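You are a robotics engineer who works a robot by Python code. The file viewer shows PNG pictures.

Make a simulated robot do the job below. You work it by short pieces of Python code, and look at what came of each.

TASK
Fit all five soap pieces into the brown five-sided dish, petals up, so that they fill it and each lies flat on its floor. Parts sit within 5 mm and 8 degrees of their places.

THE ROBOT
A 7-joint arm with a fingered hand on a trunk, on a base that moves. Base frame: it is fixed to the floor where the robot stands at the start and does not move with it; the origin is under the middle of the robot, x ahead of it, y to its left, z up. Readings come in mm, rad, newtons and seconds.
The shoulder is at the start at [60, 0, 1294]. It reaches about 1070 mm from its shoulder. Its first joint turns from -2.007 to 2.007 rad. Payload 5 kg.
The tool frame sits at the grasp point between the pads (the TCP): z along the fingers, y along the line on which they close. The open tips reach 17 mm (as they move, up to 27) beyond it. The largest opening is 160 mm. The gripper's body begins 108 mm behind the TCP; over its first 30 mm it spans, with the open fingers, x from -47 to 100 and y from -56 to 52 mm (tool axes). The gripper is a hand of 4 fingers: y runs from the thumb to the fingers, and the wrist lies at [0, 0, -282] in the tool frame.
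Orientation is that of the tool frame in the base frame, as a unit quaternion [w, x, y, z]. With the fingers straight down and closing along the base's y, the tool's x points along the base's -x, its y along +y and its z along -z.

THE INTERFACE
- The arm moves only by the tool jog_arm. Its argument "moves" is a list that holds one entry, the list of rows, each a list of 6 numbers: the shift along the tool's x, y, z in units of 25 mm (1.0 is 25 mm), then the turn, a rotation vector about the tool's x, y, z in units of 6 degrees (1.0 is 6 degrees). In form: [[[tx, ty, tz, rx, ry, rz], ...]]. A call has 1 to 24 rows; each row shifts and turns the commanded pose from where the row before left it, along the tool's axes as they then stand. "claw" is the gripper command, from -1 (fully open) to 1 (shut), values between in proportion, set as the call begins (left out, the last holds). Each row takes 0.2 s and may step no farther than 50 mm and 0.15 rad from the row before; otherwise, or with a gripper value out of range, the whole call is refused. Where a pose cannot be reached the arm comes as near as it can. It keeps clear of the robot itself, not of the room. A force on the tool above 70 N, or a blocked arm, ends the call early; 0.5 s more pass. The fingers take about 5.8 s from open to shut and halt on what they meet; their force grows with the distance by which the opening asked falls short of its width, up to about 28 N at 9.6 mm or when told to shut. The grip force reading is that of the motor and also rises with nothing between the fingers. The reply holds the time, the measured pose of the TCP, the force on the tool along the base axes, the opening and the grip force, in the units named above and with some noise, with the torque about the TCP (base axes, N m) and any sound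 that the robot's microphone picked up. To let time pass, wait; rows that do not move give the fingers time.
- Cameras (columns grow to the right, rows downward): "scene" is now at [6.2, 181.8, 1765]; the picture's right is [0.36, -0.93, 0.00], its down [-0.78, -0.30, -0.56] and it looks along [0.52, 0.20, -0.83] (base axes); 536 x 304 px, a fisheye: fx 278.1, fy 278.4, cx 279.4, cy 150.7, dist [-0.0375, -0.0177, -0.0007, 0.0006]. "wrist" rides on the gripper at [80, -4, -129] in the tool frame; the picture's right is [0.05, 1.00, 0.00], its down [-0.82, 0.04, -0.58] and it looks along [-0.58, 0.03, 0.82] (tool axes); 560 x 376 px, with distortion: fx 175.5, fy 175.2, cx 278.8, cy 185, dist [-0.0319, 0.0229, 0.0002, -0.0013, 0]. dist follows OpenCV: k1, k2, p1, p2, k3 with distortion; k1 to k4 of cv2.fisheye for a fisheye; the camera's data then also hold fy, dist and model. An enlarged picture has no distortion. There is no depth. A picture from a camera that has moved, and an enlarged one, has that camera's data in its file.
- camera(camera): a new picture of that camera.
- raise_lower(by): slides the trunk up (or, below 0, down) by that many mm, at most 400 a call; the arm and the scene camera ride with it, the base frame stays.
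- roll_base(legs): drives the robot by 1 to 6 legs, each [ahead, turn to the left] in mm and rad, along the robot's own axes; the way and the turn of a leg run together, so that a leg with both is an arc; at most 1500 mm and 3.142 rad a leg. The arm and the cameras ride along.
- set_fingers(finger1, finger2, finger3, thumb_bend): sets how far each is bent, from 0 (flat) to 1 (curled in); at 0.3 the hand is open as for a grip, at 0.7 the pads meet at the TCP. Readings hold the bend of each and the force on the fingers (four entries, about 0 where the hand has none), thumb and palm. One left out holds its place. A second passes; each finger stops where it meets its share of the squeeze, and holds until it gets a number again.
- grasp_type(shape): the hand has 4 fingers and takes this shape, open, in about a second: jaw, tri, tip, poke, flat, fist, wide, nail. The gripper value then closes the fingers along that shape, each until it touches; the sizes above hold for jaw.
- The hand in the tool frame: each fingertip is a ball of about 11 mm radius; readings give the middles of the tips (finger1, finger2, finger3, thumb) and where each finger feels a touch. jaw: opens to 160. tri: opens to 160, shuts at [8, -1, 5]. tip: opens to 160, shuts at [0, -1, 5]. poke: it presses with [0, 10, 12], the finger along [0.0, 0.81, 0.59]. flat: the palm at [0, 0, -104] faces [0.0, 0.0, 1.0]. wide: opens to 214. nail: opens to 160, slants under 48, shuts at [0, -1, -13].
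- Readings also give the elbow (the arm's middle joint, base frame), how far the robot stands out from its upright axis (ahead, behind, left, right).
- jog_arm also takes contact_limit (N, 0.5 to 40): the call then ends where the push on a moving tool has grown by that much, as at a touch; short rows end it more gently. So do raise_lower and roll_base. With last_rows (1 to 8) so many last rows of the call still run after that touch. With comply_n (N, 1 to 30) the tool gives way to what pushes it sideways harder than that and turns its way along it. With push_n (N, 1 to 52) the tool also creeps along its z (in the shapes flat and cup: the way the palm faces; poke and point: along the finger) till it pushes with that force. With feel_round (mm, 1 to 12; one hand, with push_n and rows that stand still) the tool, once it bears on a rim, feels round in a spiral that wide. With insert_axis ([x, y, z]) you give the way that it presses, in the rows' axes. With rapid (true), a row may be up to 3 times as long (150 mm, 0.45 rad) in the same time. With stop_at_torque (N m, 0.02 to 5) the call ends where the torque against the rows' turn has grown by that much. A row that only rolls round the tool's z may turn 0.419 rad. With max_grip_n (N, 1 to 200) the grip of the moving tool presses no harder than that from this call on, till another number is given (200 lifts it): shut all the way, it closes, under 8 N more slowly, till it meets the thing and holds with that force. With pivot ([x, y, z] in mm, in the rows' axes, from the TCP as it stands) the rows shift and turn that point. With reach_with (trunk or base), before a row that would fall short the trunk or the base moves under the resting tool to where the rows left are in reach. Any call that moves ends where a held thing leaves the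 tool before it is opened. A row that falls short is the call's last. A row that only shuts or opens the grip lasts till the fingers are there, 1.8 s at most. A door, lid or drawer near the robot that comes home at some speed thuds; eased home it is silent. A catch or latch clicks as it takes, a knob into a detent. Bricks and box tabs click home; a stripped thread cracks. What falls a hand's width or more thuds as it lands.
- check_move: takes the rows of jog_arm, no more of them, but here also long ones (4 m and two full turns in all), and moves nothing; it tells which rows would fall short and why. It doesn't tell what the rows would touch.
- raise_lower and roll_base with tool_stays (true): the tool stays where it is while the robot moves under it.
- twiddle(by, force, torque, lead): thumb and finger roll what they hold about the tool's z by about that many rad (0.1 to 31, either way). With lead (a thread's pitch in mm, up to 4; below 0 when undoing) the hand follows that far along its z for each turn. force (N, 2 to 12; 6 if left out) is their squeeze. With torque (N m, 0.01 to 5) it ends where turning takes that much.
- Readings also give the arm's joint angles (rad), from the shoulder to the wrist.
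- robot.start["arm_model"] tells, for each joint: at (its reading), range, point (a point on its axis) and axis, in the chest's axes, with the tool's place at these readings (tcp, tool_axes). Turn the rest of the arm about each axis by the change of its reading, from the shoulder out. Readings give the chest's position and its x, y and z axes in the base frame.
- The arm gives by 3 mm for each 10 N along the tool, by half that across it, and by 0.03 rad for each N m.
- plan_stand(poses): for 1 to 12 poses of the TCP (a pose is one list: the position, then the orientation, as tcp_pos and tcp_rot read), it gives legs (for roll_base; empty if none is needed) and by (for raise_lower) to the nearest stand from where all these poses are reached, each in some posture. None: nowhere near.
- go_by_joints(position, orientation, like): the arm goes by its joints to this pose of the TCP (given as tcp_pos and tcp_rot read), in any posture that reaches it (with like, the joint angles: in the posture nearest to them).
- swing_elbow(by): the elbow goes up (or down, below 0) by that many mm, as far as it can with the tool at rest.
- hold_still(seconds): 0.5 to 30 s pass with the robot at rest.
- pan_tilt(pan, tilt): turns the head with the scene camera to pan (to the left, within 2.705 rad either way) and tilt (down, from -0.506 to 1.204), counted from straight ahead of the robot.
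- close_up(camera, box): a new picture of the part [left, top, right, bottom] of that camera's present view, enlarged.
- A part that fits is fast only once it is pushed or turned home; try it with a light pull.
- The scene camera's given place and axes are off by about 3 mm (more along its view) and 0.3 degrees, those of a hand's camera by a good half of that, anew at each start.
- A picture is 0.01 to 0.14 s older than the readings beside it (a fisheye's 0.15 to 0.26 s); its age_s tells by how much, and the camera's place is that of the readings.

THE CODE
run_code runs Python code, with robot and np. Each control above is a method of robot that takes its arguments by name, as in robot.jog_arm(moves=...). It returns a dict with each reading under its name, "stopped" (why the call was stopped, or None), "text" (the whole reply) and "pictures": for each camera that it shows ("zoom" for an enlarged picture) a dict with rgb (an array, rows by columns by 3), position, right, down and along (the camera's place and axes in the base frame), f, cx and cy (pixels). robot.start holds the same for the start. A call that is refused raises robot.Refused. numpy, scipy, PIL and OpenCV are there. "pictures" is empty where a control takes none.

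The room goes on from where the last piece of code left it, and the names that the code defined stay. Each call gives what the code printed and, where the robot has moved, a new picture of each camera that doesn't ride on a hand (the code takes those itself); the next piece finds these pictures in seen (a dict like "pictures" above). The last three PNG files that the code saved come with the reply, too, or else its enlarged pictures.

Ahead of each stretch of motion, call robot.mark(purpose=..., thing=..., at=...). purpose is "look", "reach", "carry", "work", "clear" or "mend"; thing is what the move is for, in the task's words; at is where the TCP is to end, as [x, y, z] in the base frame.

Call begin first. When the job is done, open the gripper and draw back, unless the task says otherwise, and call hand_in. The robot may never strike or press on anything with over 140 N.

Request:
begin()

```text
The code runs in /workdir/runs/start0.
time: 0.0
tcp_pos: [433.0, -289.9, 1260.3]
tcp_rot: [0.0, 0.0, 1.0, 0.0]
contact_force: [0.1, 0.0, -0.7]
moment: [0.02, -0.01, 0.01]
gripper_width: 159.9
grip_force: 0.1
shape: jaw
bend: [0.3, 0.3, 0.3, 0.3]
finger forces: [0.1, 0.0, 0.0, 0.1, 0.0, 0.0]
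fingertips: [[29.9, 90.3, 7.2], [-0.7, 90.5, 6.4], [-30.1, 90.1, 6.8], [0.3, -91.8, 3.3]]
joint angles: [1.304, 0.195, 0.723, 1.85, -0.524, 1.354, -2.487]
elbow: [112.4, -95.6, 1669.7]
trunk travel left (down, up): [-903.0, 87.0]
robot x, y, heading: [-3.8, -0.8, -0.0]
stands out: [499.0, 302.0, 345.0, 397.0]
chest position: [0.7, 0.5, 1294.1]
chest axes: [[1.0, 0.0, 0.0], [0.0, 1.0, 0.0], [0.0, 0.0, 1.0]]
head pan, tilt: [0.365, 0.981]
at 0 s; pictures: scene
```

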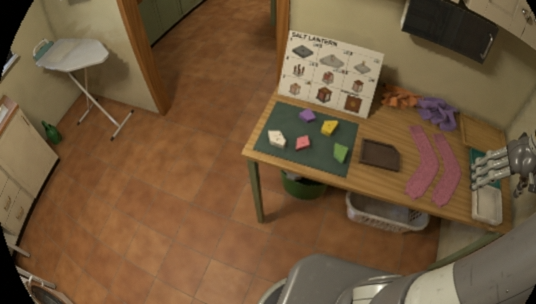

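```python
from PIL import Image
import cv2, json
print({k:v for k,v in robot.start.items() if k not in ('pictures','text')})
p=robot.start['pictures']['scene']
print({k:v for k,v in p.items() if k!='rgb'})
r=robot.close_up(camera='scene',box=[250,90,410,190])
z=r['pictures']['zoom']; print({k:v for k,v in z.items() if k!='rgb'}, z['rgb'].shape)
z0=z
r=robot.close_up(camera='scene',box=[260,100,355,170]); z1=r['pictures']['zoom']
r=robot.close_up(camera='scene',box=[340,125,420,185]); z2=r['pictures']['zoom']
print(r['text'])
```

```text
{'stopped': None, 'time': 0.0, 'tcp_pos': [433.0, -289.9, 1260.3], 'tcp_rot': [0.0, 0.0, 1.0, 0.0], 'contact_force': [0.1, 0.0, -0.7], 'moment': [0.02, -0.01, 0.01], 'gripper_width': 159.9, 'grip_force': 0.1, 'shape': 'jaw', 'bend': [0.3, 0.3, 0.3, 0.3], 'finger forces': [0.1, 0.0, 0.0, 0.1, 0.0, 0.0], 'fingertips': [[29.9, 90.3, 7.2], [-0.7, 90.5, 6.4], [-30.1, 90.1, 6.8], [0.3, -91.8, 3.3]], 'joint angles': [1.304, 0.195, 0.723, 1.85, -0.524, 1.354, -2.487], 'elbow': [112.4, -95.6, 1669.7], 'trunk travel left (down, up)': [-903.0, 87.0], 'robot x, y, heading': [-3.8, -0.8, -0.0], 'stands out': [499.0, 302.0, 345.0, 397.0], 'chest position': [0.7, 0.5, 1294.1], 'chest axes': [[1.0, 0.0, 0.0], [0.0, 1.0, 0.0], [0.0, 0.0, 1.0]], 'head pan, tilt': [0.365, 0.981], 'arm_model': {'at': [1.30463, 0.19513, 0.72187, 1.85057, -0.52395, 1.35472, -2.48675], 'range': [[-1.95477, 1.95477], [-0.31416, 2.70526], [-2.56563, 2.56563], [0.03491, 2.56563], [-2.86234, 2.86234], [-2.86234, 2.86234], [-3.00197, 3.00197]], 'point': [[60.0, 0.0, -99.9], [60.0, 0.0, 0.1], [65.9, -21.7, 113.9], [112.6, -93.6, 373.8], [222.3, -164.9, 357.9], [432.1, -289.0, 248.0], [432.1, -289.0, 178.0]], 'axis': [[0.0, 0.0, -1.0], [0.9648, 0.2631, 0.0], [0.051, -0.1871, 0.981],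 [0.5536, 0.8228, 0.1282], [0.7848, -0.4641, -0.4108], [0.687, 0.5269, -0.5004], [-0.0001, -0.0003, -1.0]], 'slides': [False, False, False, False, False, False, False], 'tcp': [432.1, -289.1, -33.7], 'tool_axes': [[-1.0, 0.0005, 0.0001], [0.0005, 1.0, -0.0003], [-0.0001, -0.0003, -1.0]]}}
{'position': array([   6.2,  181.8, 1765. ]), 'right': array([ 0.3565, -0.9343,  0.    ]), 'down': array([-0.7766, -0.2963, -0.556 ]), 'along': array([ 0.5194,  0.1982, -0.8312]), 'f': 278.1, 'cx': 279.4, 'cy': 150.7, 'fy': 278.4, 'dist': array([-0.0375, -0.0177, -0.0007,  0.0006]), 'model': 'fisheye', 'age_s': 0.203}
{'position': array([   6.2,  181.8, 1765. ]), 'right': array([ 0.3565, -0.9343,  0.    ]), 'down': array([-0.7766, -0.2963, -0.556 ]), 'along': array([ 0.5194,  0.1982, -0.8312]), 'f': 848.2, 'cx': 91.6, 'cy': 305.1, 'age_s': 0.203} (536, 536, 3)
5.63 times; it has an f, cx and cy of its own
at 0 s; pictures: 002_zoom.png, 003_zoom.png, 004_zoom.png
```

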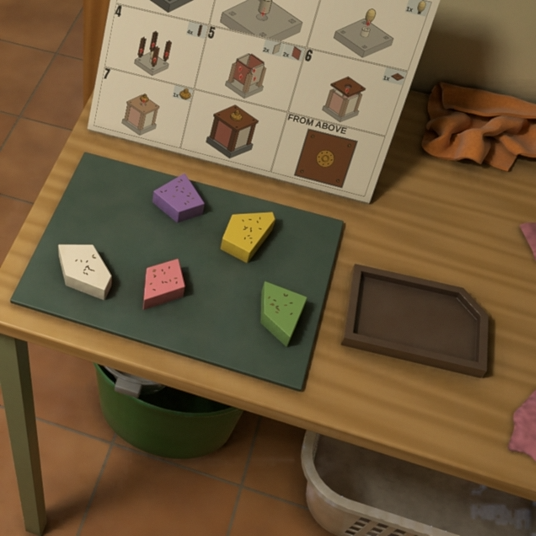

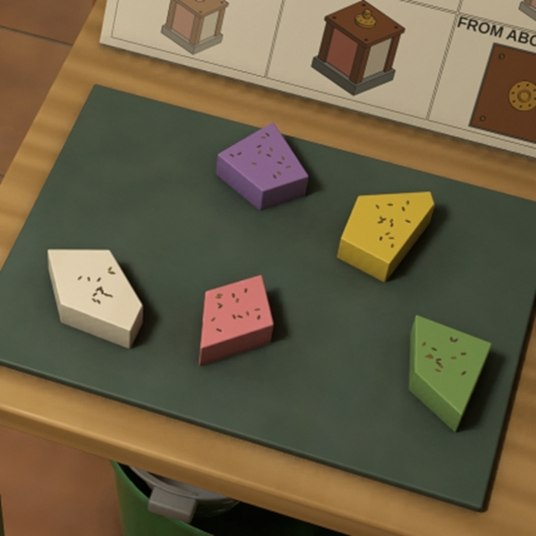

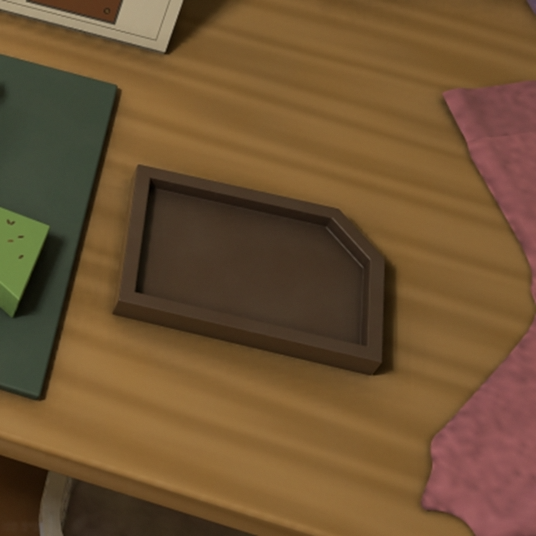

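```python
r=robot.camera(camera='wrist'); w0=r['pictures']['wrist']
print({k:v for k,v in w0.items() if k!='rgb'})
Image.fromarray(w0['rgb']).resize((1120,752),Image.LANCZOS).save('w.png')
```

```text
{'position': array([ 349.9, -293.1, 1390.8]), 'right': array([-5.050e-02,  9.987e-01,  2.000e-04]), 'down': array([0.8147, 0.0411, 0.5785]), 'along': array([ 0.5777,  0.0294, -0.8157]), 'f': 175.5, 'cx': 278.8, 'cy': 185.0, 'fy': 175.2, 'dist': array([-0.0319,  0.0229,  0.0002, -0.0013,  0.    ]), 'model': 'radial', 'age_s': 0.049}
at 0 s; pictures: w.png
```

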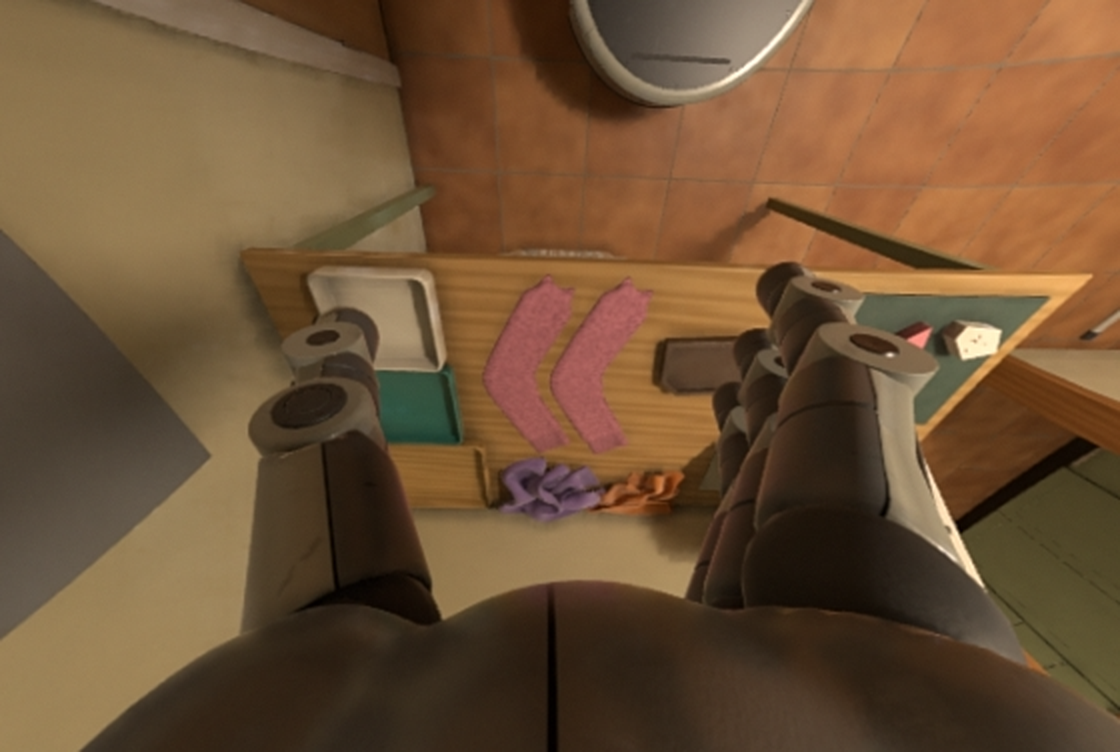

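```python
def cu(cam,box):
    r=robot.close_up(camera=cam,box=box); return r['pictures']['zoom']
wz1=cu('wrist',[315,155,395,210]); wz2=cu('wrist',[445,125,555,195])
sz3=cu('scene',[238,120,298,170])
for z in (wz1,wz2,sz3): print({k:v for k,v in z.items() if k!='rgb'}, z['rgb'].shape)
```

```text
{'position': array([ 349.9, -293.1, 1390.8]), 'right': array([-5.050e-02,  9.987e-01,  2.000e-04]), 'down': array([0.8147, 0.0411, 0.5785]), 'along': array([ 0.5777,  0.0294, -0.8157]), 'f': 1182.0, 'cx': -238.9, 'cy': 204.8, 'age_s': 0.049} (375, 560, 3)
{'position': array([ 349.9, -293.1, 1390.8]), 'right': array([-5.050e-02,  9.987e-01,  2.000e-04]), 'down': array([0.8147, 0.0411, 0.5785]), 'along': array([ 0.5777,  0.0294, -0.8157]), 'f': 928.6, 'cx': -867.4, 'cy': 321.9, 'age_s': 0.049} (375, 560, 3)
{'position': array([   6.2,  181.8, 1765. ]), 'right': array([ 0.3565, -0.9343,  0.    ]), 'down': array([-0.7766, -0.2963, -0.556 ]), 'along': array([ 0.5194,  0.1982, -0.8312]), 'f': 1999.5, 'cx': 351.2, 'cy': 309.5, 'age_s': 0.203} (536, 536, 3)
at 0 s; pictures: 006_zoom.png, 007_zoom.png, 008_zoom.png
```

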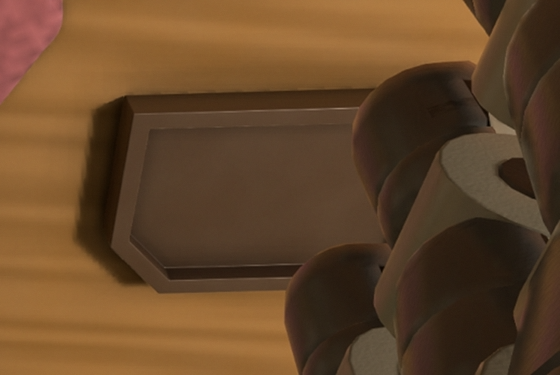

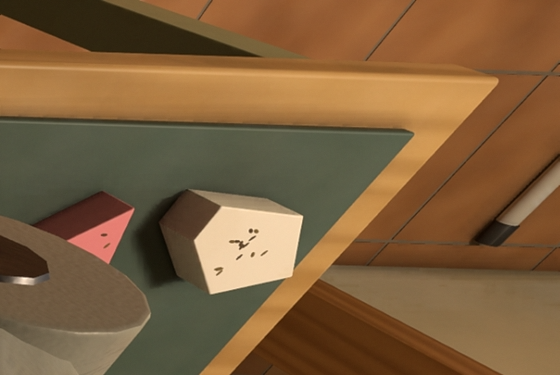

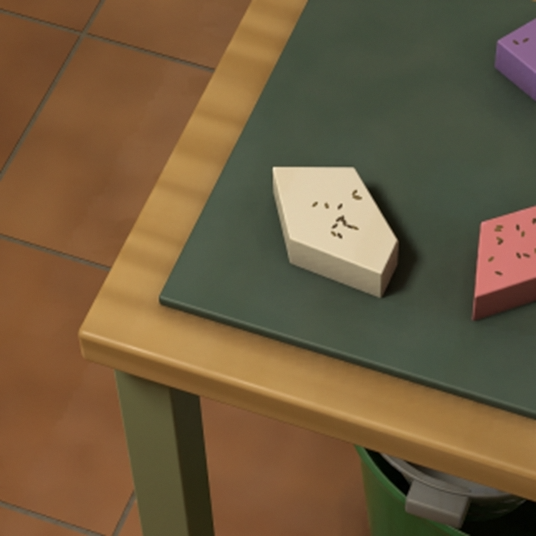

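```python
def ray(p,u,v):
    if 'model' in p:
        K=np.array([[p['f'],0,p['cx']],[0,p['fy'],p['cy']],[0,0,1]])
        pt=np.array([[[u,v]]],float)
        xy=(cv2.fisheye.undistortPoints(pt,K,np.array(p['dist'])) if p['model']=='fisheye' else cv2.undistortPoints(pt,K,np.array(p['dist'])))[0,0]
    else: xy=((u-p['cx'])/p['f'],(v-p['cy'])/p['f'])
    d=xy[0]*np.array(p['right'])+xy[1]*np.array(p['down'])+np.array(p['along'])
    return np.array(p['position'],float),d/np.linalg.norm(d)
def tri(*obs):
    A=np.zeros((3,3));b=np.zeros(3);R=[ray(*o) for o in obs]
    for o,d in R:
        M=np.eye(3)-np.outer(d,d);A+=M;b+=M@o
    X=np.linalg.solve(A,b)
    return X,[np.linalg.norm(np.cross(X-o,d)) for o,d in R]
def onz(p,u,v,z):
    o,d=ray(p,u,v);return o+d*(z-o[2])/d[2]
def proj(p,X):
    X=np.atleast_2d(X)-p['position'];c=np.stack([X@p['right'],X@p['down'],X@p['along']],1)
    if 'model' in p:
        K=np.array([[p['f'],0,p['cx']],[0,p['fy'],p['cy']],[0,0,1]])
        if p['model']=='fisheye': return cv2.fisheye.projectPoints(c[None],np.zeros(3),np.zeros(3),K,np.array(p['dist']))[0][0]
        return cv2.projectPoints(c,np.zeros(3),np.zeros(3),K,np.array(p['dist']))[0][:,0]
    return np.stack([p['cx']+p['f']*c[:,0]/c[:,2],p['cy']+p['f']*c[:,1]/c[:,2]],1)
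np.set_printoptions(precision=1,suppress=True,linewidth=150)
for n,a,b in [('table',(80,331),(498,80)),('mat',(160,298),(414,133)),('w',(273,167),(293,277)),('w',(354,167),(212,294)),('w',(398,240),(193,239)),('w',(382,273),(222,205)),('w',(289,239),(303,215)),('wb',(381,297),(187,189)),('p',(476,297),(134,208)),('pb',(473,320),(103,191))]:
    print(n,tri((sz3,*a),(wz2,*b)))
for n,a,b in [('dish top',(381,362),(134,112)),('dish bot',(374,374),(127,96)),('t',(385,258),(111,246)),('t',(339,209),(160,293))]:
    print(n,tri((z2,*a),(wz1,*b)))
```

```text
table (array([510.8, 532.3, 854. ]), [np.float64(0.9538984099557285), np.float64(0.9538984099556994)])
mat (array([542.1, 497.7, 862.3]), [np.float64(1.6643935925601665), np.float64(1.6643935925601916)])
w (array([631. , 466.2, 887.1]), [np.float64(2.352119017591488), np.float64(2.3521190175915385)])
w (array([646.7, 424.1, 887.1]), [np.float64(2.017326078406439), np.float64(2.017326078406428)])
w (array([608.5, 384.2, 886.2]), [np.float64(1.5273793186718296), np.float64(1.5273793186721472)])
w (array([584.6, 384.6, 886.5]), [np.float64(1.3364619337357884), np.float64(1.3364619337355619)])
w (array([588.5, 439.8, 885.9]), [np.float64(1.7732446534975963), np.float64(1.7732446534975208)])
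wb (array([585.1, 385. , 863.4]), [np.float64(1.750338800369067), np.float64(1.7503388003692413)])
p (array([589. , 332.8, 885.7]), [np.float64(1.9170591398512087), np.float64(1.9170591398509753)])
pb (array([589.2, 333.4, 863. ]), [np.float64(1.885047659687929), np.float64(1.885047659687892)])
dish top (array([651.7, -85.5, 865.2]), [np.float64(1.8123305741040083), np.float64(1.8123305741041633)])
dish bot (array([650.1, -86.1, 851.8]), [np.float64(1.712517556623486), np.float64(1.712517556623256)])
t (array([736.7, -78.6, 866.2]), [np.float64(2.4669418902175186), np.float64(2.4669418902178784)])
t (array([767.2, -43.7, 867.3]), [np.float64(3.0307729991073002), np.float64(3.030772999107345)])
at 0 s; pictures: none, as the robot has not moved
```

```python
cs={'white':(277,139),'pink':(303,143),'purple':(307,116),'yellow':(329,127),'green':(341,153)}
Z={}
for k,(u,v) in cs.items():
    Z[k]=cu('scene',[u-16,v-16,u+16,v+16]); print(k,Z[k]['f'],Z[k]['rgb'].shape)
Z['dish']=cu('scene',[356,131,404,179]); print(Z['dish']['f'])
ks=list(Z)
Image.fromarray(np.hstack([Z[k]['rgb'] for k in ks[:2]])).save('a.png')
Image.fromarray(np.hstack([Z[k]['rgb'] for k in ks[2:4]])).save('b.png')
Image.fromarray(np.hstack([Z[k]['rgb'] for k in ks[4:]])).save('c.png')
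```

```text
white 1999.5 (536, 536, 3)
pink 1999.5 (536, 536, 3)
purple 1999.5 (536, 536, 3)
yellow 1999.5 (536, 536, 3)
green 1999.5 (536, 536, 3)
1999.5
at 0 s; pictures: a.png, b.png, c.png
```

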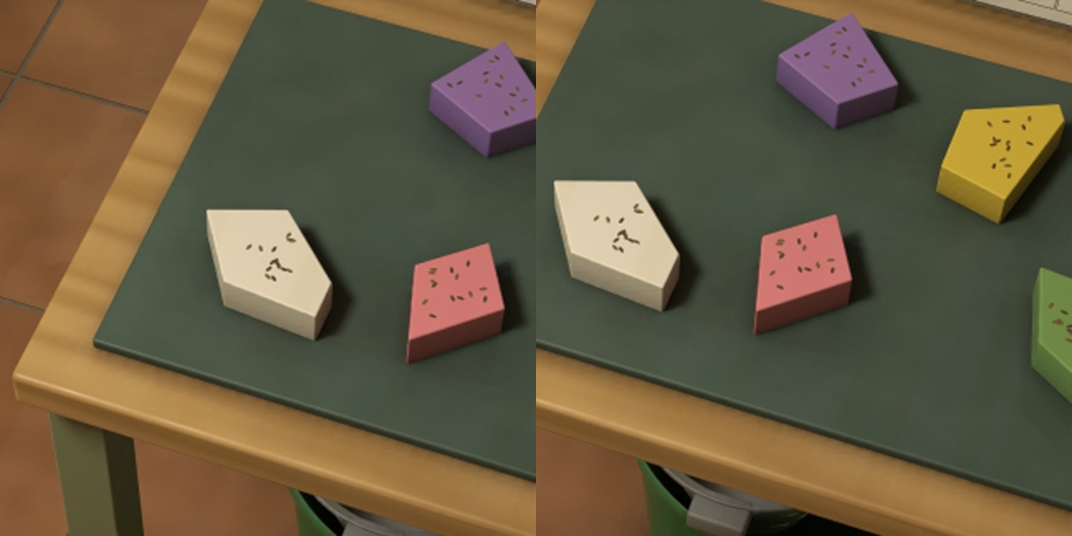

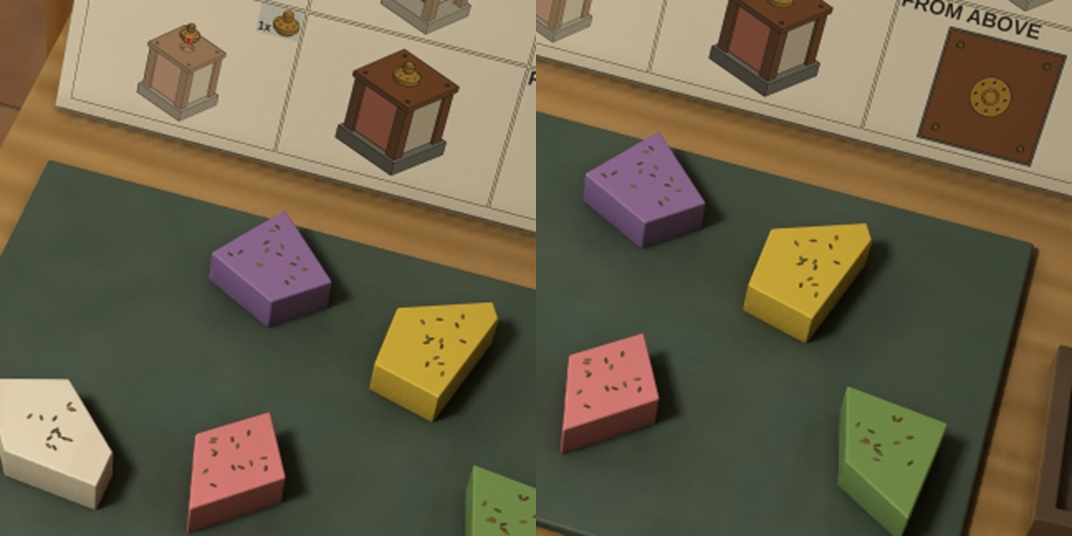

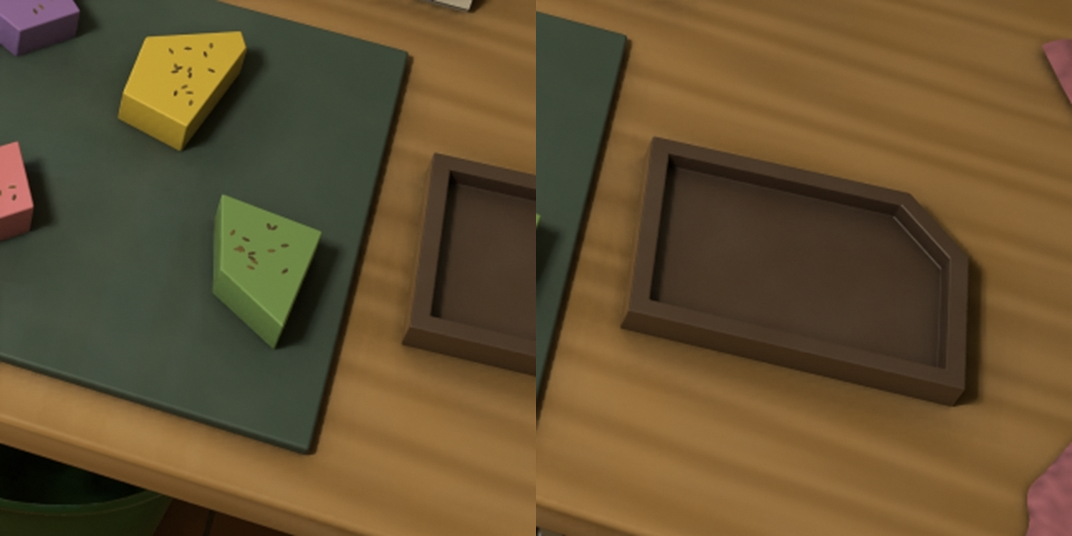

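```python
from scipy.ndimage import map_coordinates, gaussian_filter
def refine(p,pts,w=3.0,skip=()):
    im=gaussian_filter(p['rgb'].astype(float),(0.7,0.7,0)); pts=np.array(pts,float); n=len(pts); L=[]
    for i in range(n):
        a,b=pts[i],pts[(i+1)%n]; t=(b-a)/np.linalg.norm(b-a); nn=np.array([-t[1],t[0]])
        if i in skip: L.append((a,t)); continue
        ss=np.linspace(.12,.88,max(8,int(np.linalg.norm(b-a)/1.5))); off=np.arange(-w,w+.01,.25); P=[]
        for s in ss:
            q=a+s*(b-a)+off[:,None]*nn
            v=np.stack([map_coordinates(im[...,c],[q[:,1],q[:,0]],order=3,mode='nearest',prefilter=False) for c in range(3)],1)
            g=np.linalg.norm(np.gradient(v,axis=0),axis=1); P.append(q[np.argmax(g)])
        vx,vy,x0,y0=cv2.fitLine(np.array(P,np.float32),cv2.DIST_HUBER,0.4,.01,.01).ravel()
        L.append((np.array([x0,y0]),np.array([vx,vy])))
    out=[]
    for i in range(n):
        (a,t),(b,u)=L[i-1],L[i]; s=np.linalg.solve(np.stack([t,-u],1),b-a); out.append(a+s[0]*t)
    return np.array(out)
def show(p,polys,pad=25,S=4,size=None):
    al=np.vstack(polys); x0,y0=np.maximum(al.min(0)-pad,0).astype(int); x1,y1=(al.max(0)+pad).astype(int)
    im=cv2.resize(p['rgb'][y0:y1,x0:x1],None,fx=S,fy=S,interpolation=cv2.INTER_CUBIC)
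    for P in polys:
        cv2.polylines(im,[(((P-[x0,y0]+.5)*S-.5)*16).astype(np.int32)],True,(0,255,255),1,cv2.LINE_AA,4)
    if size:
        o=np.zeros((size[1],size[0],3),np.uint8); h,w=min(size[1],im.shape[0]),min(size[0],im.shape[1]); o[:h,:w]=im[:h,:w]; return o
    return im
init={'white':[(207,210),(288,210),(332,283),(316,315),(223,282)],
'pink':[(226,236),(300,214),(316,277),(220,311)],
'purple':[(211,257),(285,211),(330,280),(270,303)],
'yellow':[(235,229),(331,223),(335,239),(274,317),(211,289)],
'green':[(222,195),(321,232),(282,324),(220,271)]}
PX={k:refine(Z[k],init[k],2.5) for k in init}
def desc(P):
    n=len(P); e=np.roll(P,-1,0)-P; L=np.linalg.norm(e,axis=1); a=np.degrees(np.arctan2(e[:,1],e[:,0]))
    ang=180-np.abs((a-np.roll(a,1)+180)%360-180); A=.5*np.sum(P[:,0]*np.roll(P[:,1],-1)-P[:,1]*np.roll(P[:,0],-1))
    return f'len {L} ang {ang} dir {a} area {A:.0f}'
W={}
for k in PX:
    W[k]=np.array([onz(Z[k],*q,883)[:2] for q in PX[k]]); print(k,W[k].round(1).tolist(),'\n   ',desc(W[k]))
di=refine(Z['dish'],[(133,153),(365,205),(413,259),(409,370),(114,299)],2.5)
do=refine(Z['dish'],[(118,137),(373,194),(433,257),(428,390),(92,311)],2.5)
DI=np.array([onz(Z['dish'],*q,868)[:2] for q in di]); DO=np.array([onz(Z['dish'],*q,868)[:2] for q in do])
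print(DI.round(1).tolist(),desc(DI)); print(DO.round(1).tolist(),desc(DO))
ims=[show(Z[k],[PX[k]],S=3,size=(540,560)) for k in PX]
Image.fromarray(np.vstack([np.hstack(ims[:3]),np.hstack(ims[3:]+[ims[0]*0])])).save('a.png')
Image.fromarray(show(Z['dish'],[di,do],S=3)).save('b.png')
```

```text
white [[630.9, 467.7], [647.2, 425.0], [609.0, 385.3], [584.5, 385.4], [588.7, 440.3]] 
    len [45.7 55.1 24.6 55.  50.3] ang [ 77.9 115.2 133.7  85.8 127.5] dir [ -69.1 -133.9  179.8   85.5   33. ] area -3248
pink [[636.3, 346.7], [665.2, 313.6], [626.0, 292.0], [588.0, 333.9]] 
    len [44.  44.8 56.6 50. ] ang [116.2  77.7 103.4  62.7] dir [ -48.9 -151.2  132.3   14.9] area -2220
purple [[763.1, 379.9], [811.3, 350.4], [767.4, 308.2], [740.5, 336.5]] 
    len [56.5 60.9 39.  48.9] ang [ 86.1  75.3  89.6 108.9] dir [ -31.4 -136.1  133.5   62.5] area -2566
yellow [[762.3, 267.7], [785.7, 218.0], [775.1, 212.4], [708.0, 229.1], [717.8, 268.8]] 
    len [54.9 12.  69.1 40.9 44.5] ang [116.7  92.9 137.9  90.2 102.3] dir [ -64.8 -151.9  166.    76.2   -1.5] area -2966
green [[670.4, 199.7], [665.4, 143.1], [599.2, 149.0], [622.5, 187.9]] 
    len [56.8 66.5 45.4 49.4] ang [ 71.2  90.   64.2 134.6] dir [-95.  174.9  59.1  13.7] area -2689
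[[742.8, 85.7], [753.0, -38.8], [726.6, -68.1], [656.1, -74.2], [643.6, 77.2]] len [124.9  39.4  70.8 151.9  99.5] ang [ 89.7 133.4 136.9  89.8  90.2] dir [ -85.3 -131.9 -175.1   94.7    4.9] area -14718
[[751.7, 96.4], [763.1, -42.2], [734.5, -77.2], [647.5, -84.8], [633.2, 86.1]] len [139.   45.3  87.3 171.5 118.9] ang [ 89.8 136.  134.3  89.8  90.1] dir [ -85.3 -129.3 -175.    94.8    4.9] area -19859
at 0 s; pictures: a.png, b.png
```

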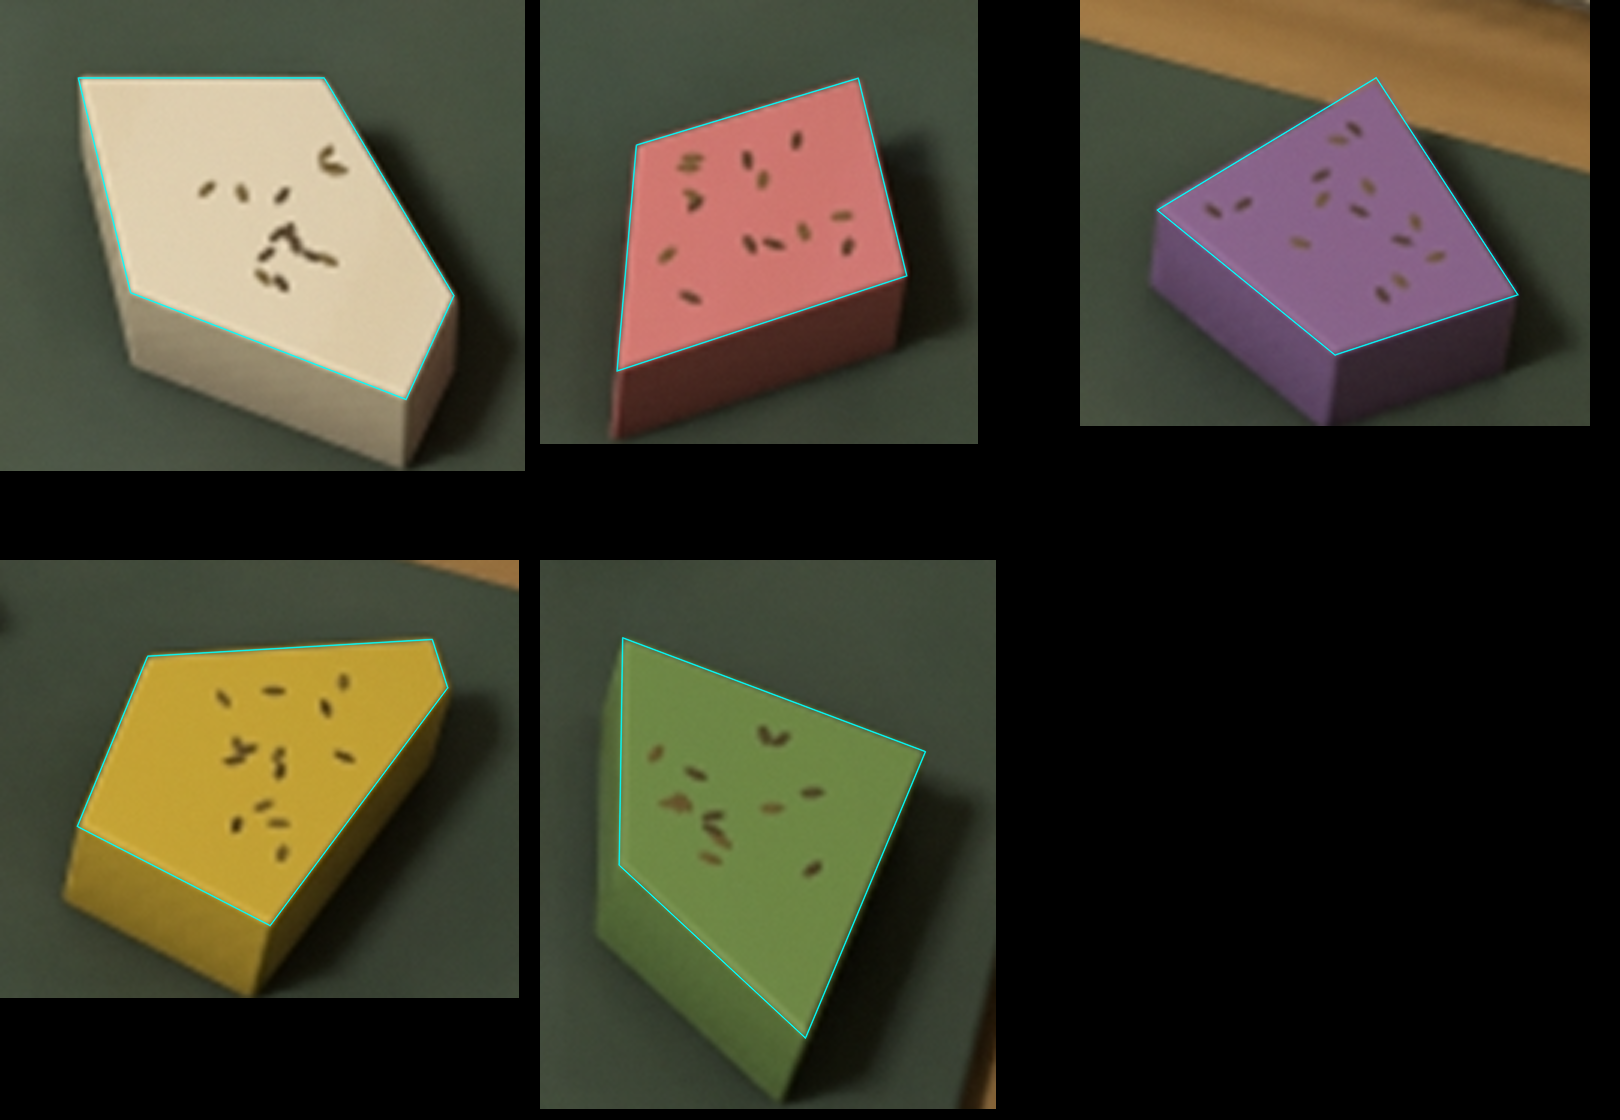

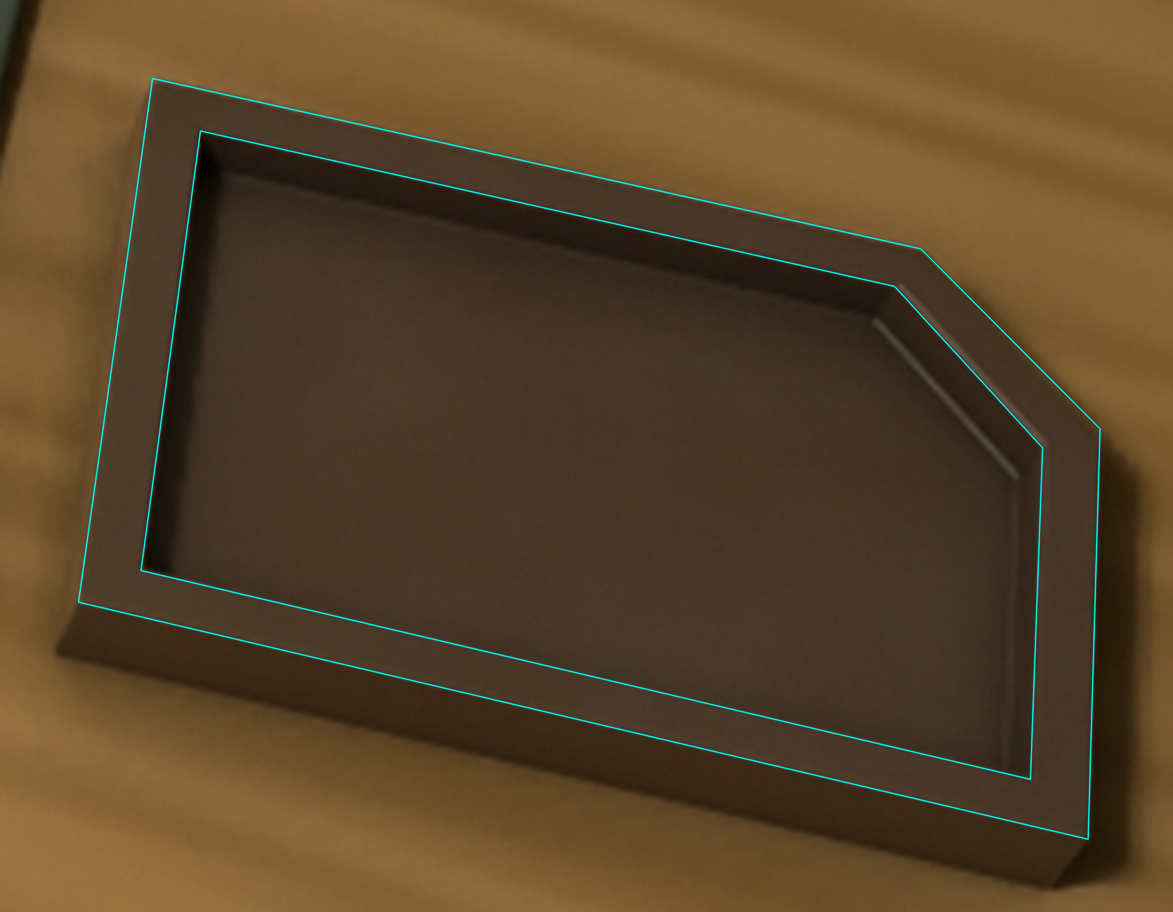

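```python
from scipy.optimize import least_squares, minimize
from scipy.spatial.transform import Rotation as Rot
def R2(a): return np.array([[np.cos(a),-np.sin(a)],[np.sin(a),np.cos(a)]])
def cen(P):
    Q=np.roll(P,-1,0); c=P[:,0]*Q[:,1]-P[:,1]*Q[:,0]; return ((P+Q)*c[:,None]).sum(0)/(3*c.sum())
def nrm(P,i):
    t=P[(i+1)%len(P)]-P[i]; t=t/np.linalg.norm(t); return np.array([-t[1],t[0]])  # outward for cw
names=['green','white','yellow','purple','pink']
walls=[('white',1,0),('white',2,1),('yellow',1,1),('yellow',2,2),('yellow',3,3),('green',1,0),('green',0,4),('purple',2,4),('purple',1,3),('pink',1,3)]
pairs=[('white',3,'yellow',0),('white',4,'pink',3),('white',0,'green',2),('green',3,'purple',3),('purple',0,'pink',2),('pink',0,'yellow',4)]
def gaps(T,D):
    g={}
    for k,i,j in walls:
        if k in T:
            P=T[k]; g[(k,'wall',j)]=-(P[[i,(i+1)%len(P)]]-D[j])@nrm(D,j)
    for a,i,b,j in pairs:
        if a in T and b in T:
            P=T[b]; g[(a,b)]=(P[[j,(j+1)%len(P)]]-T[a][i])@nrm(T[a],i)
    return g
def layout(W,D,gw=None):
    r0={'white':48.6,'green':99.8,'yellow':19,'purple':-129.2,'pink':-114.1}
    x0=np.concatenate([[*cen(D),np.radians(r0[k])] for k in names]+[[1,1]])
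    mk=lambda x:{k:(W[k]-cen(W[k]))@R2(x[3*i+2]).T+x[3*i:3*i+2] for i,k in enumerate(names)}
    f=lambda x:np.concatenate([v-((x[-1] if gw is None else gw) if k[1]=='wall' else x[-2]) for k,v in gaps(mk(x),D).items()]+[[(x[-1]-x[-2])*3]])
    s=least_squares(f,x0); return mk(s.x),s.x
T,x=layout(W,DI)
for k,v in gaps(T,DI).items(): print(k,v)
print(x[-2:],np.degrees(x[2:15:3]))
GE={'white':(4,1),'green':(3,1),'yellow':(4,2),'purple':(2,0),'pink':(2,0)} # thumb edge, finger edge
def grasp(P,k,off=0):
    i,j=GE[k]; ni,nj=nrm(P,i),nrm(P,j); d=nj-ni; d/=np.linalg.norm(d); c=cen(P)+off*np.array([-d[1],d[0]])
    a=c+d*((P[i]-c)@ni)/(d@ni); b=c+d*((P[j]-c)@nj)/(d@nj); A=a+11*ni; B=b+11*nj
    return dict(mid=(A+B)/2,psi=np.degrees(np.arctan2(d[1],d[0])),w=np.linalg.norm(B-A)-22,A=A,B=B,a=a,b=b)
col={'white':(230,220,190),'green':(110,160,70),'yellow':(220,180,40),'purple':(150,100,170),'pink':(220,110,110)}
def plot(sets,D,fn,x1=900,y1=500,S=2.2,wh=(1400,800),gr=True):
    im=np.full((wh[1],wh[0],3),40,np.uint8); px=lambda P:np.stack([(y1-P[...,1])*S,(x1-P[...,0])*S],-1).round().astype(np.int32)
    cv2.polylines(im,[px(D)],True,(255,255,255),1)
    for s in sets:
        for k,P in s.items(): cv2.fillPoly(im,[px(P)],col[k])
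    if gr:
      for s in sets:
        for k,P in s.items():
            g=grasp(P,k)
            for q in 'AB': cv2.circle(im,tuple(int(v) for v in px(g[q])),int(11*S),tuple(int(c*.6) for c in col[k]),2)
            cv2.line(im,tuple(int(v) for v in px(g['a'])),tuple(int(v) for v in px(g['b'])),(0,0,0),1)
    Image.fromarray(im).save(fn)
plot([W,T],DI,'a.png')
for k in names:
    g,h=grasp(W[k],k),grasp(T[k],k); print(k,g['mid'],round(g['psi'],1),round(g['w'],1),'->',h['mid'],round(h['psi'],1))
print('board foot',onz(z0,88,129,856),onz(z0,370,203,856))
print('table edge',onz(z0,0,328,856),onz(z0,535,490,856))
print('board top rays',[onz(p,289,31,h) for h in (1050,1100,1150)],[onz(p,383,53,h) for h in (1050,1100,1150)])
print('basket',onz(p,348,212,250),onz(p,420,231,250),onz(w0,280,125,250),'bucket',onz(p,303,198,0))
```

```text
('white', 'wall', 0) [1.2 1.3]
('white', 'wall', 1) [1.3 1.2]
('yellow', 'wall', 1) [1.1 1.3]
('yellow', 'wall', 2) [1.5 1.5]
('yellow', 'wall', 3) [1.4 1.1]
('green', 'wall', 0) [1.3 1.2]
('green', 'wall', 4) [1.2 1.4]
('purple', 'wall', 4) [1.1 1.6]
('purple', 'wall', 3) [1.2 1.3]
('pink', 'wall', 3) [1.5 0.9]
('white', 'yellow') [1.5 1.3]
('white', 'pink') [1.3 1.1]
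('white', 'green') [1.3 1.5]
('green', 'purple') [1.2 1.4]
('purple', 'pink') [1.1 1.6]
('pink', 'yellow') [1.3 1.5]
[1.3 1.3] [  99.8   48.4   18.9 -129.2 -113.4]
green [639.  168.4] -85.7 46.7 -> [721.2  53.8] 14.1
white [613.  425.8] -50.4 51.0 -> [723.9  -8.6] -2.1
yellow [744.8 244.4] -97.7 47.9 -> [687.2 -46.2] -78.8
purple [770.1 344.2] 51.1 54.2 -> [671.1  51.3] -78.2
pink [628.7 321.8] 41.7 44.1 -> [676.   -0.2] -71.7
board foot [868.7 516.7 856. ] [874.3  95.2 856. ]
table edge [500.3 494.5 856. ] [ 518.2 -156.8  856. ]
board top rays [array([1117.7,  556.4, 1050. ]), array([1039.9,  530.2, 1100. ]), array([ 962.2,  504. , 1150. ])] [array([1136.1,   96.4, 1050. ]), array([1057. ,  102.3, 1100. ]), array([ 978. ,  108.3, 1150. ])]
basket [690.    7.7 250. ] [ 705.4 -481.7  250. ] [ 684.2 -268.   250. ] bucket [798.9 309.    0. ]
at 0 s; pictures: a.png
```

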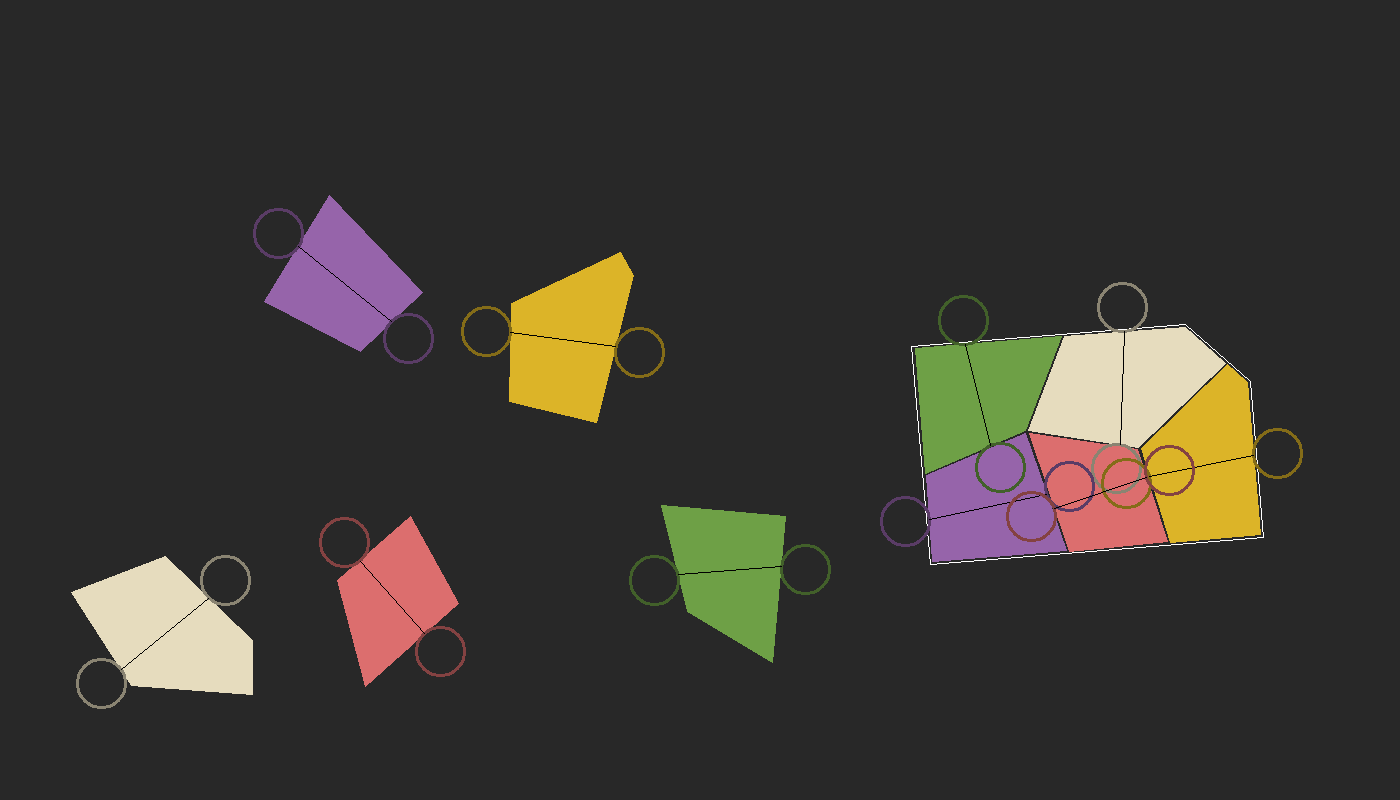

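```python
def Rpsi(psi):
    a=np.radians(psi); y=np.array([np.cos(a),np.sin(a),0]); z=np.array([0,0,-1.]); return np.stack([np.cross(y,z),y,z],1)
def quat(R): q=Rot.from_matrix(R).as_quat(); return [float(q[3]),*map(float,q[:3])]
def Rq(q): return Rot.from_quat([*q[1:],q[0]]).as_matrix()
for zz in (885,960):
    poses=[]
    for k in names:
        for P in (W[k],T[k]):
            g=grasp(P,k); poses.append([*map(float,g['mid']),zz]+quat(Rpsi(g['psi'])))
    r=robot.plan_stand(poses=poses); print(r['text'])
z=cu('scene',[380,0,536,156])
import inspect; print([a for a in dir(robot) if not a.startswith('_')])
```

```text
legs: [[0.0, 0.464], [167.7, 0.0], [0.0, -0.464]]
by: 0.0
legs: [[0.0, 0.464], [167.7, 0.0], [0.0, -0.464]]
by: 0.0
['Refused', 'start']
at 0 s; pictures: scene, 017_zoom.png
```

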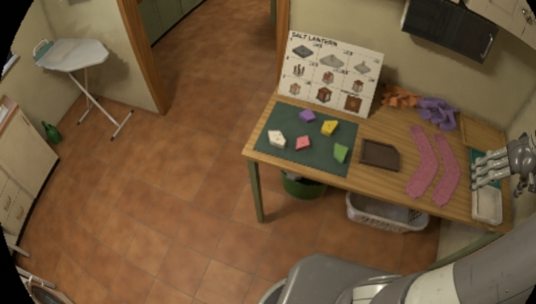

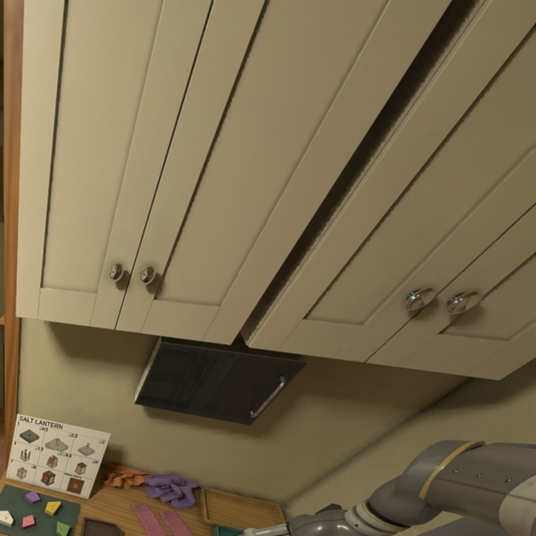

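```python
print({k:v for k,v in z.items() if k!='rgb'})
def onx(p,u,v,x):
    o,d=ray(p,u,v);return o+d*(x-o[0])/d[0]
print('table back',onz(w0,250,254,856),onz(w0,330,256,856))
for q in [(17,316),(231,344),(248,347),(500,380),(134,403),(250,425),(160,338),(305,360)]:
    print(q,[onx(z,*q,x) for x in (700,800,900,1050)])
AM=robot.start['arm_model']; AT=np.array(AM['at']); RG=np.array(AM['range'])
def fk(q):
    R=np.eye(3);t=np.zeros(3);pts=[]
    for i in range(7):
        c=np.array(AM['point'][i]); pts.append(R@c+t); Ri=Rot.from_rotvec(np.array(AM['axis'][i])*(q[i]-AT[i])).as_matrix()
        t=t+R@(c-Ri@c); R=R@Ri
    return R@np.array(AM['tcp'])+t,R@np.array(AM['tool_axes']).T,pts
def ikpath(q,X,psi0,psi1,chest,n=12):
    x0=fk(q)[0]
    for s in np.linspace(0,1,n+1)[1:]:
        xt=x0+(np.array(X)-chest-x0)*s; Rt=Rpsi(psi0+(psi1-psi0)*s); qq=q.copy()
        def f(v):
            a,b,_=fk(v); return np.r_[a-xt,300*Rot.from_matrix(b@Rt.T).as_rotvec(),5*(v-qq)]
        so=least_squares(f,q,bounds=(RG[:,0],RG[:,1])); q=so.x
    return q,np.linalg.norm(so.fun[:6])
q=AT.copy(); ps=90; chest=np.array([160,0,1294.])
for k in names:
    for P in (W[k],T[k]):
        g=grasp(P,k); q,e=ikpath(q,[*g['mid'],900],ps,g['psi'],chest,6); ps=g['psi']; print(k,round(ps),q.round(2).tolist(),round(e,1),'elbow',fk(q)[2][3]+chest)
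```

```text
{'position': array([   6.2,  181.8, 1765. ]), 'right': array([ 0.4, -0.9,  0. ]), 'down': array([-0.8, -0.3, -0.6]), 'along': array([ 0.5,  0.2, -0.8]), 'f': 246.5, 'cx': 7.3, 'cy': 528.4, 'age_s': 0.203}
table back [1177.6 -401.3  856. ] [1176.2   20.6  856. ]
(17, 316) [array([ 700. ,  422.2, 1561.9]), array([ 800. ,  456.9, 1532.6]), array([ 900. ,  491.5, 1503.3]), array([1050. ,  543.5, 1459.4])]
(231, 344) [array([ 700. ,  -26.8, 1562.7]), array([ 800. ,  -56.8, 1533.5]), array([ 900. ,  -86.9, 1504.3]), array([1050. , -132. , 1460.6])]
(248, 347) [array([ 700. ,  -57.4, 1561.5]), array([ 800. ,  -91.8, 1532.2]), array([ 900. , -126.3, 1502.9]), array([1050. , -178. , 1458.9])]
(500, 380) [array([ 700. , -426.8, 1562.3]), array([ 800. , -514.6, 1533.1]), array([ 900. , -602.3, 1503.9]), array([1050. , -733.9, 1460.1])]
(134, 403) [array([ 700. ,   98.8, 1418.4]), array([ 800. ,   86.9, 1368.5]), array([ 900. ,   74.9, 1318.5]), array([1050. ,   57. , 1243.6])]
(250, 425) [array([ 700. , -164.7, 1418.2]), array([ 800. , -214.7, 1368.2]), array([ 900. , -264.6, 1318.2]), array([1050. , -339.5, 1243.2])]
(160, 338) [array([ 700. ,  103.3, 1557. ]), array([ 800. ,   91.9, 1527. ]), array([ 900. ,   80.6, 1497.1]), array([1050. ,   63.6, 1452.1])]
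(305, 360) [array([ 700. , -159.2, 1553.5]), array([ 800. , -208.4, 1523. ]), array([ 900. , -257.5, 1492.5]), array([1050. , -331.3, 1446.8])]
green -86 [-0.41, 0.77, -0.03, 2.07, -0.02, 0.35, 1.73] 0.1 elbow [ 492.9  116.8 1545.2]
green 14 [0.17, 0.86, 0.33, 1.91, -0.72, 0.54, 0.19] 0.1 elbow [ 535.7  -41.  1517.4]
white -50 [-0.77, 0.94, 0.07, 1.64, -0.28, 0.66, 1.62] 0.0 elbow [ 458.3  235.5 1491.4]
white -2 [0.26, 0.85, 0.29, 1.91, -0.65, 0.53, 0.31] 0.1 elbow [ 528.8  -70.5 1519.6]
yellow -98 [-0.49, 0.94, -0.08, 1.64, -0.05, 0.66, 1.88] 0.0 elbow [ 516.2  156.3 1491.7]
yellow -79 [0.14, 0.79, 0.05, 2.02, -0.2, 0.39, 1.27] 0.0 elbow [ 519.1  -40.7 1539.2]
purple 51 [-0.27, 1.12, 0.46, 1.35, -0.84, 0.94, -0.22] 0.1 elbow [ 566.2  113.8 1429.7]
purple -78 [-0.12, 0.77, -0.01, 2.06, -0.07, 0.36, 1.37] 0.0 elbow [ 515.4   35.2 1544.4]
pink 42 [-0.37, 0.89, 0.36, 1.85, -0.75, 0.59, 0.26] 0.1 elbow [ 516.9  130.4 1508.7]
pink -72 [0.0, 0.77, 0.0, 2.06, -0.1, 0.36, 1.17] 0.0 elbow [ 518.1   -1.2 1543.8]
at 0 s; pictures: none, as the robot has not moved
```

```python
S0={k:Z[k] for k in Z}
robot.mark(purpose='reach',thing='green soap piece',at=[639,168,960])
r=robot.roll_base(legs=[[160,0]]); print(r['text'])
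r=robot.grasp_type(shape='tip'); print(r['text']); last=r
w=robot.camera(camera='wrist')['pictures']['wrist']
Image.fromarray(w['rgb']).resize((1120,752),Image.LANCZOS).save('w.png')
```

```text
time: 2.0
tcp_pos: [594.4, -289.3, 1260.1]
tcp_rot: [0.0, 0.0, 1.0, 0.0]
contact_force: [-0.2, 0.3, 0.0]
moment: [0.01, 0.01, 0.0]
gripper_width: 159.9
grip_force: 0.0
shape: jaw
bend: [0.3, 0.3, 0.3, 0.3]
finger forces: [0.0, 0.0, 0.1, 0.0, 0.0, 0.0]
fingertips: [[29.9, 90.3, 7.2], [-0.7, 90.5, 6.4], [-30.1, 90.1, 6.8], [0.3, -91.8, 3.3]]
joint angles: [1.306, 0.195, 0.723, 1.85, -0.524, 1.354, -2.487]
elbow: [274.6, -94.0, 1669.4]
trunk travel left (down, up): [-903.0, 87.0]
robot x, y, heading: [159.4, 0.7, -0.004]
stands out: [499.0, 302.0, 345.0, 397.0]
chest position: [162.9, 0.3, 1294.3]
chest axes: [[1.0, 0.0, -0.0002], [0.0, 1.0, 0.0], [0.0002, 0.0, 1.0]]
head pan, tilt: [0.365, 0.981]
time: 2.9
tcp_pos: [594.2, -289.3, 1260.1]
tcp_rot: [0.0, 0.0, 1.0, 0.0]
contact_force: [0.6, 0.9, 0.0]
moment: [0.01, 0.04, 0.01]
gripper_width: 159.9
grip_force: 0.2
shape: tip
bend: [0.05, 0.3, 0.05, 0.26]
finger forces: [0.0, 0.0, 0.1, 0.0, 0.0, 0.0]
fingertips: [[30.2, 120.0, -10.8], [-0.7, 90.5, 6.4], [-29.6, 120.5, -11.1], [0.3, -94.0, 3.8]]
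joint angles: [1.306, 0.195, 0.723, 1.85, -0.524, 1.354, -2.487]
elbow: [274.9, -96.7, 1670.8]
trunk travel left (down, up): [-903.0, 87.0]
robot x, y, heading: [159.3, 0.7, -0.004]
stands out: [499.0, 302.0, 345.0, 398.0]
chest position: [162.6, 0.2, 1294.3]
chest axes: [[1.0, 0.0, -0.0001], [0.0, 1.0, 0.0001], [0.0001, -0.0001, 1.0]]
head pan, tilt: [0.365, 0.981]
at 3 s; pictures: scene, w.png
```

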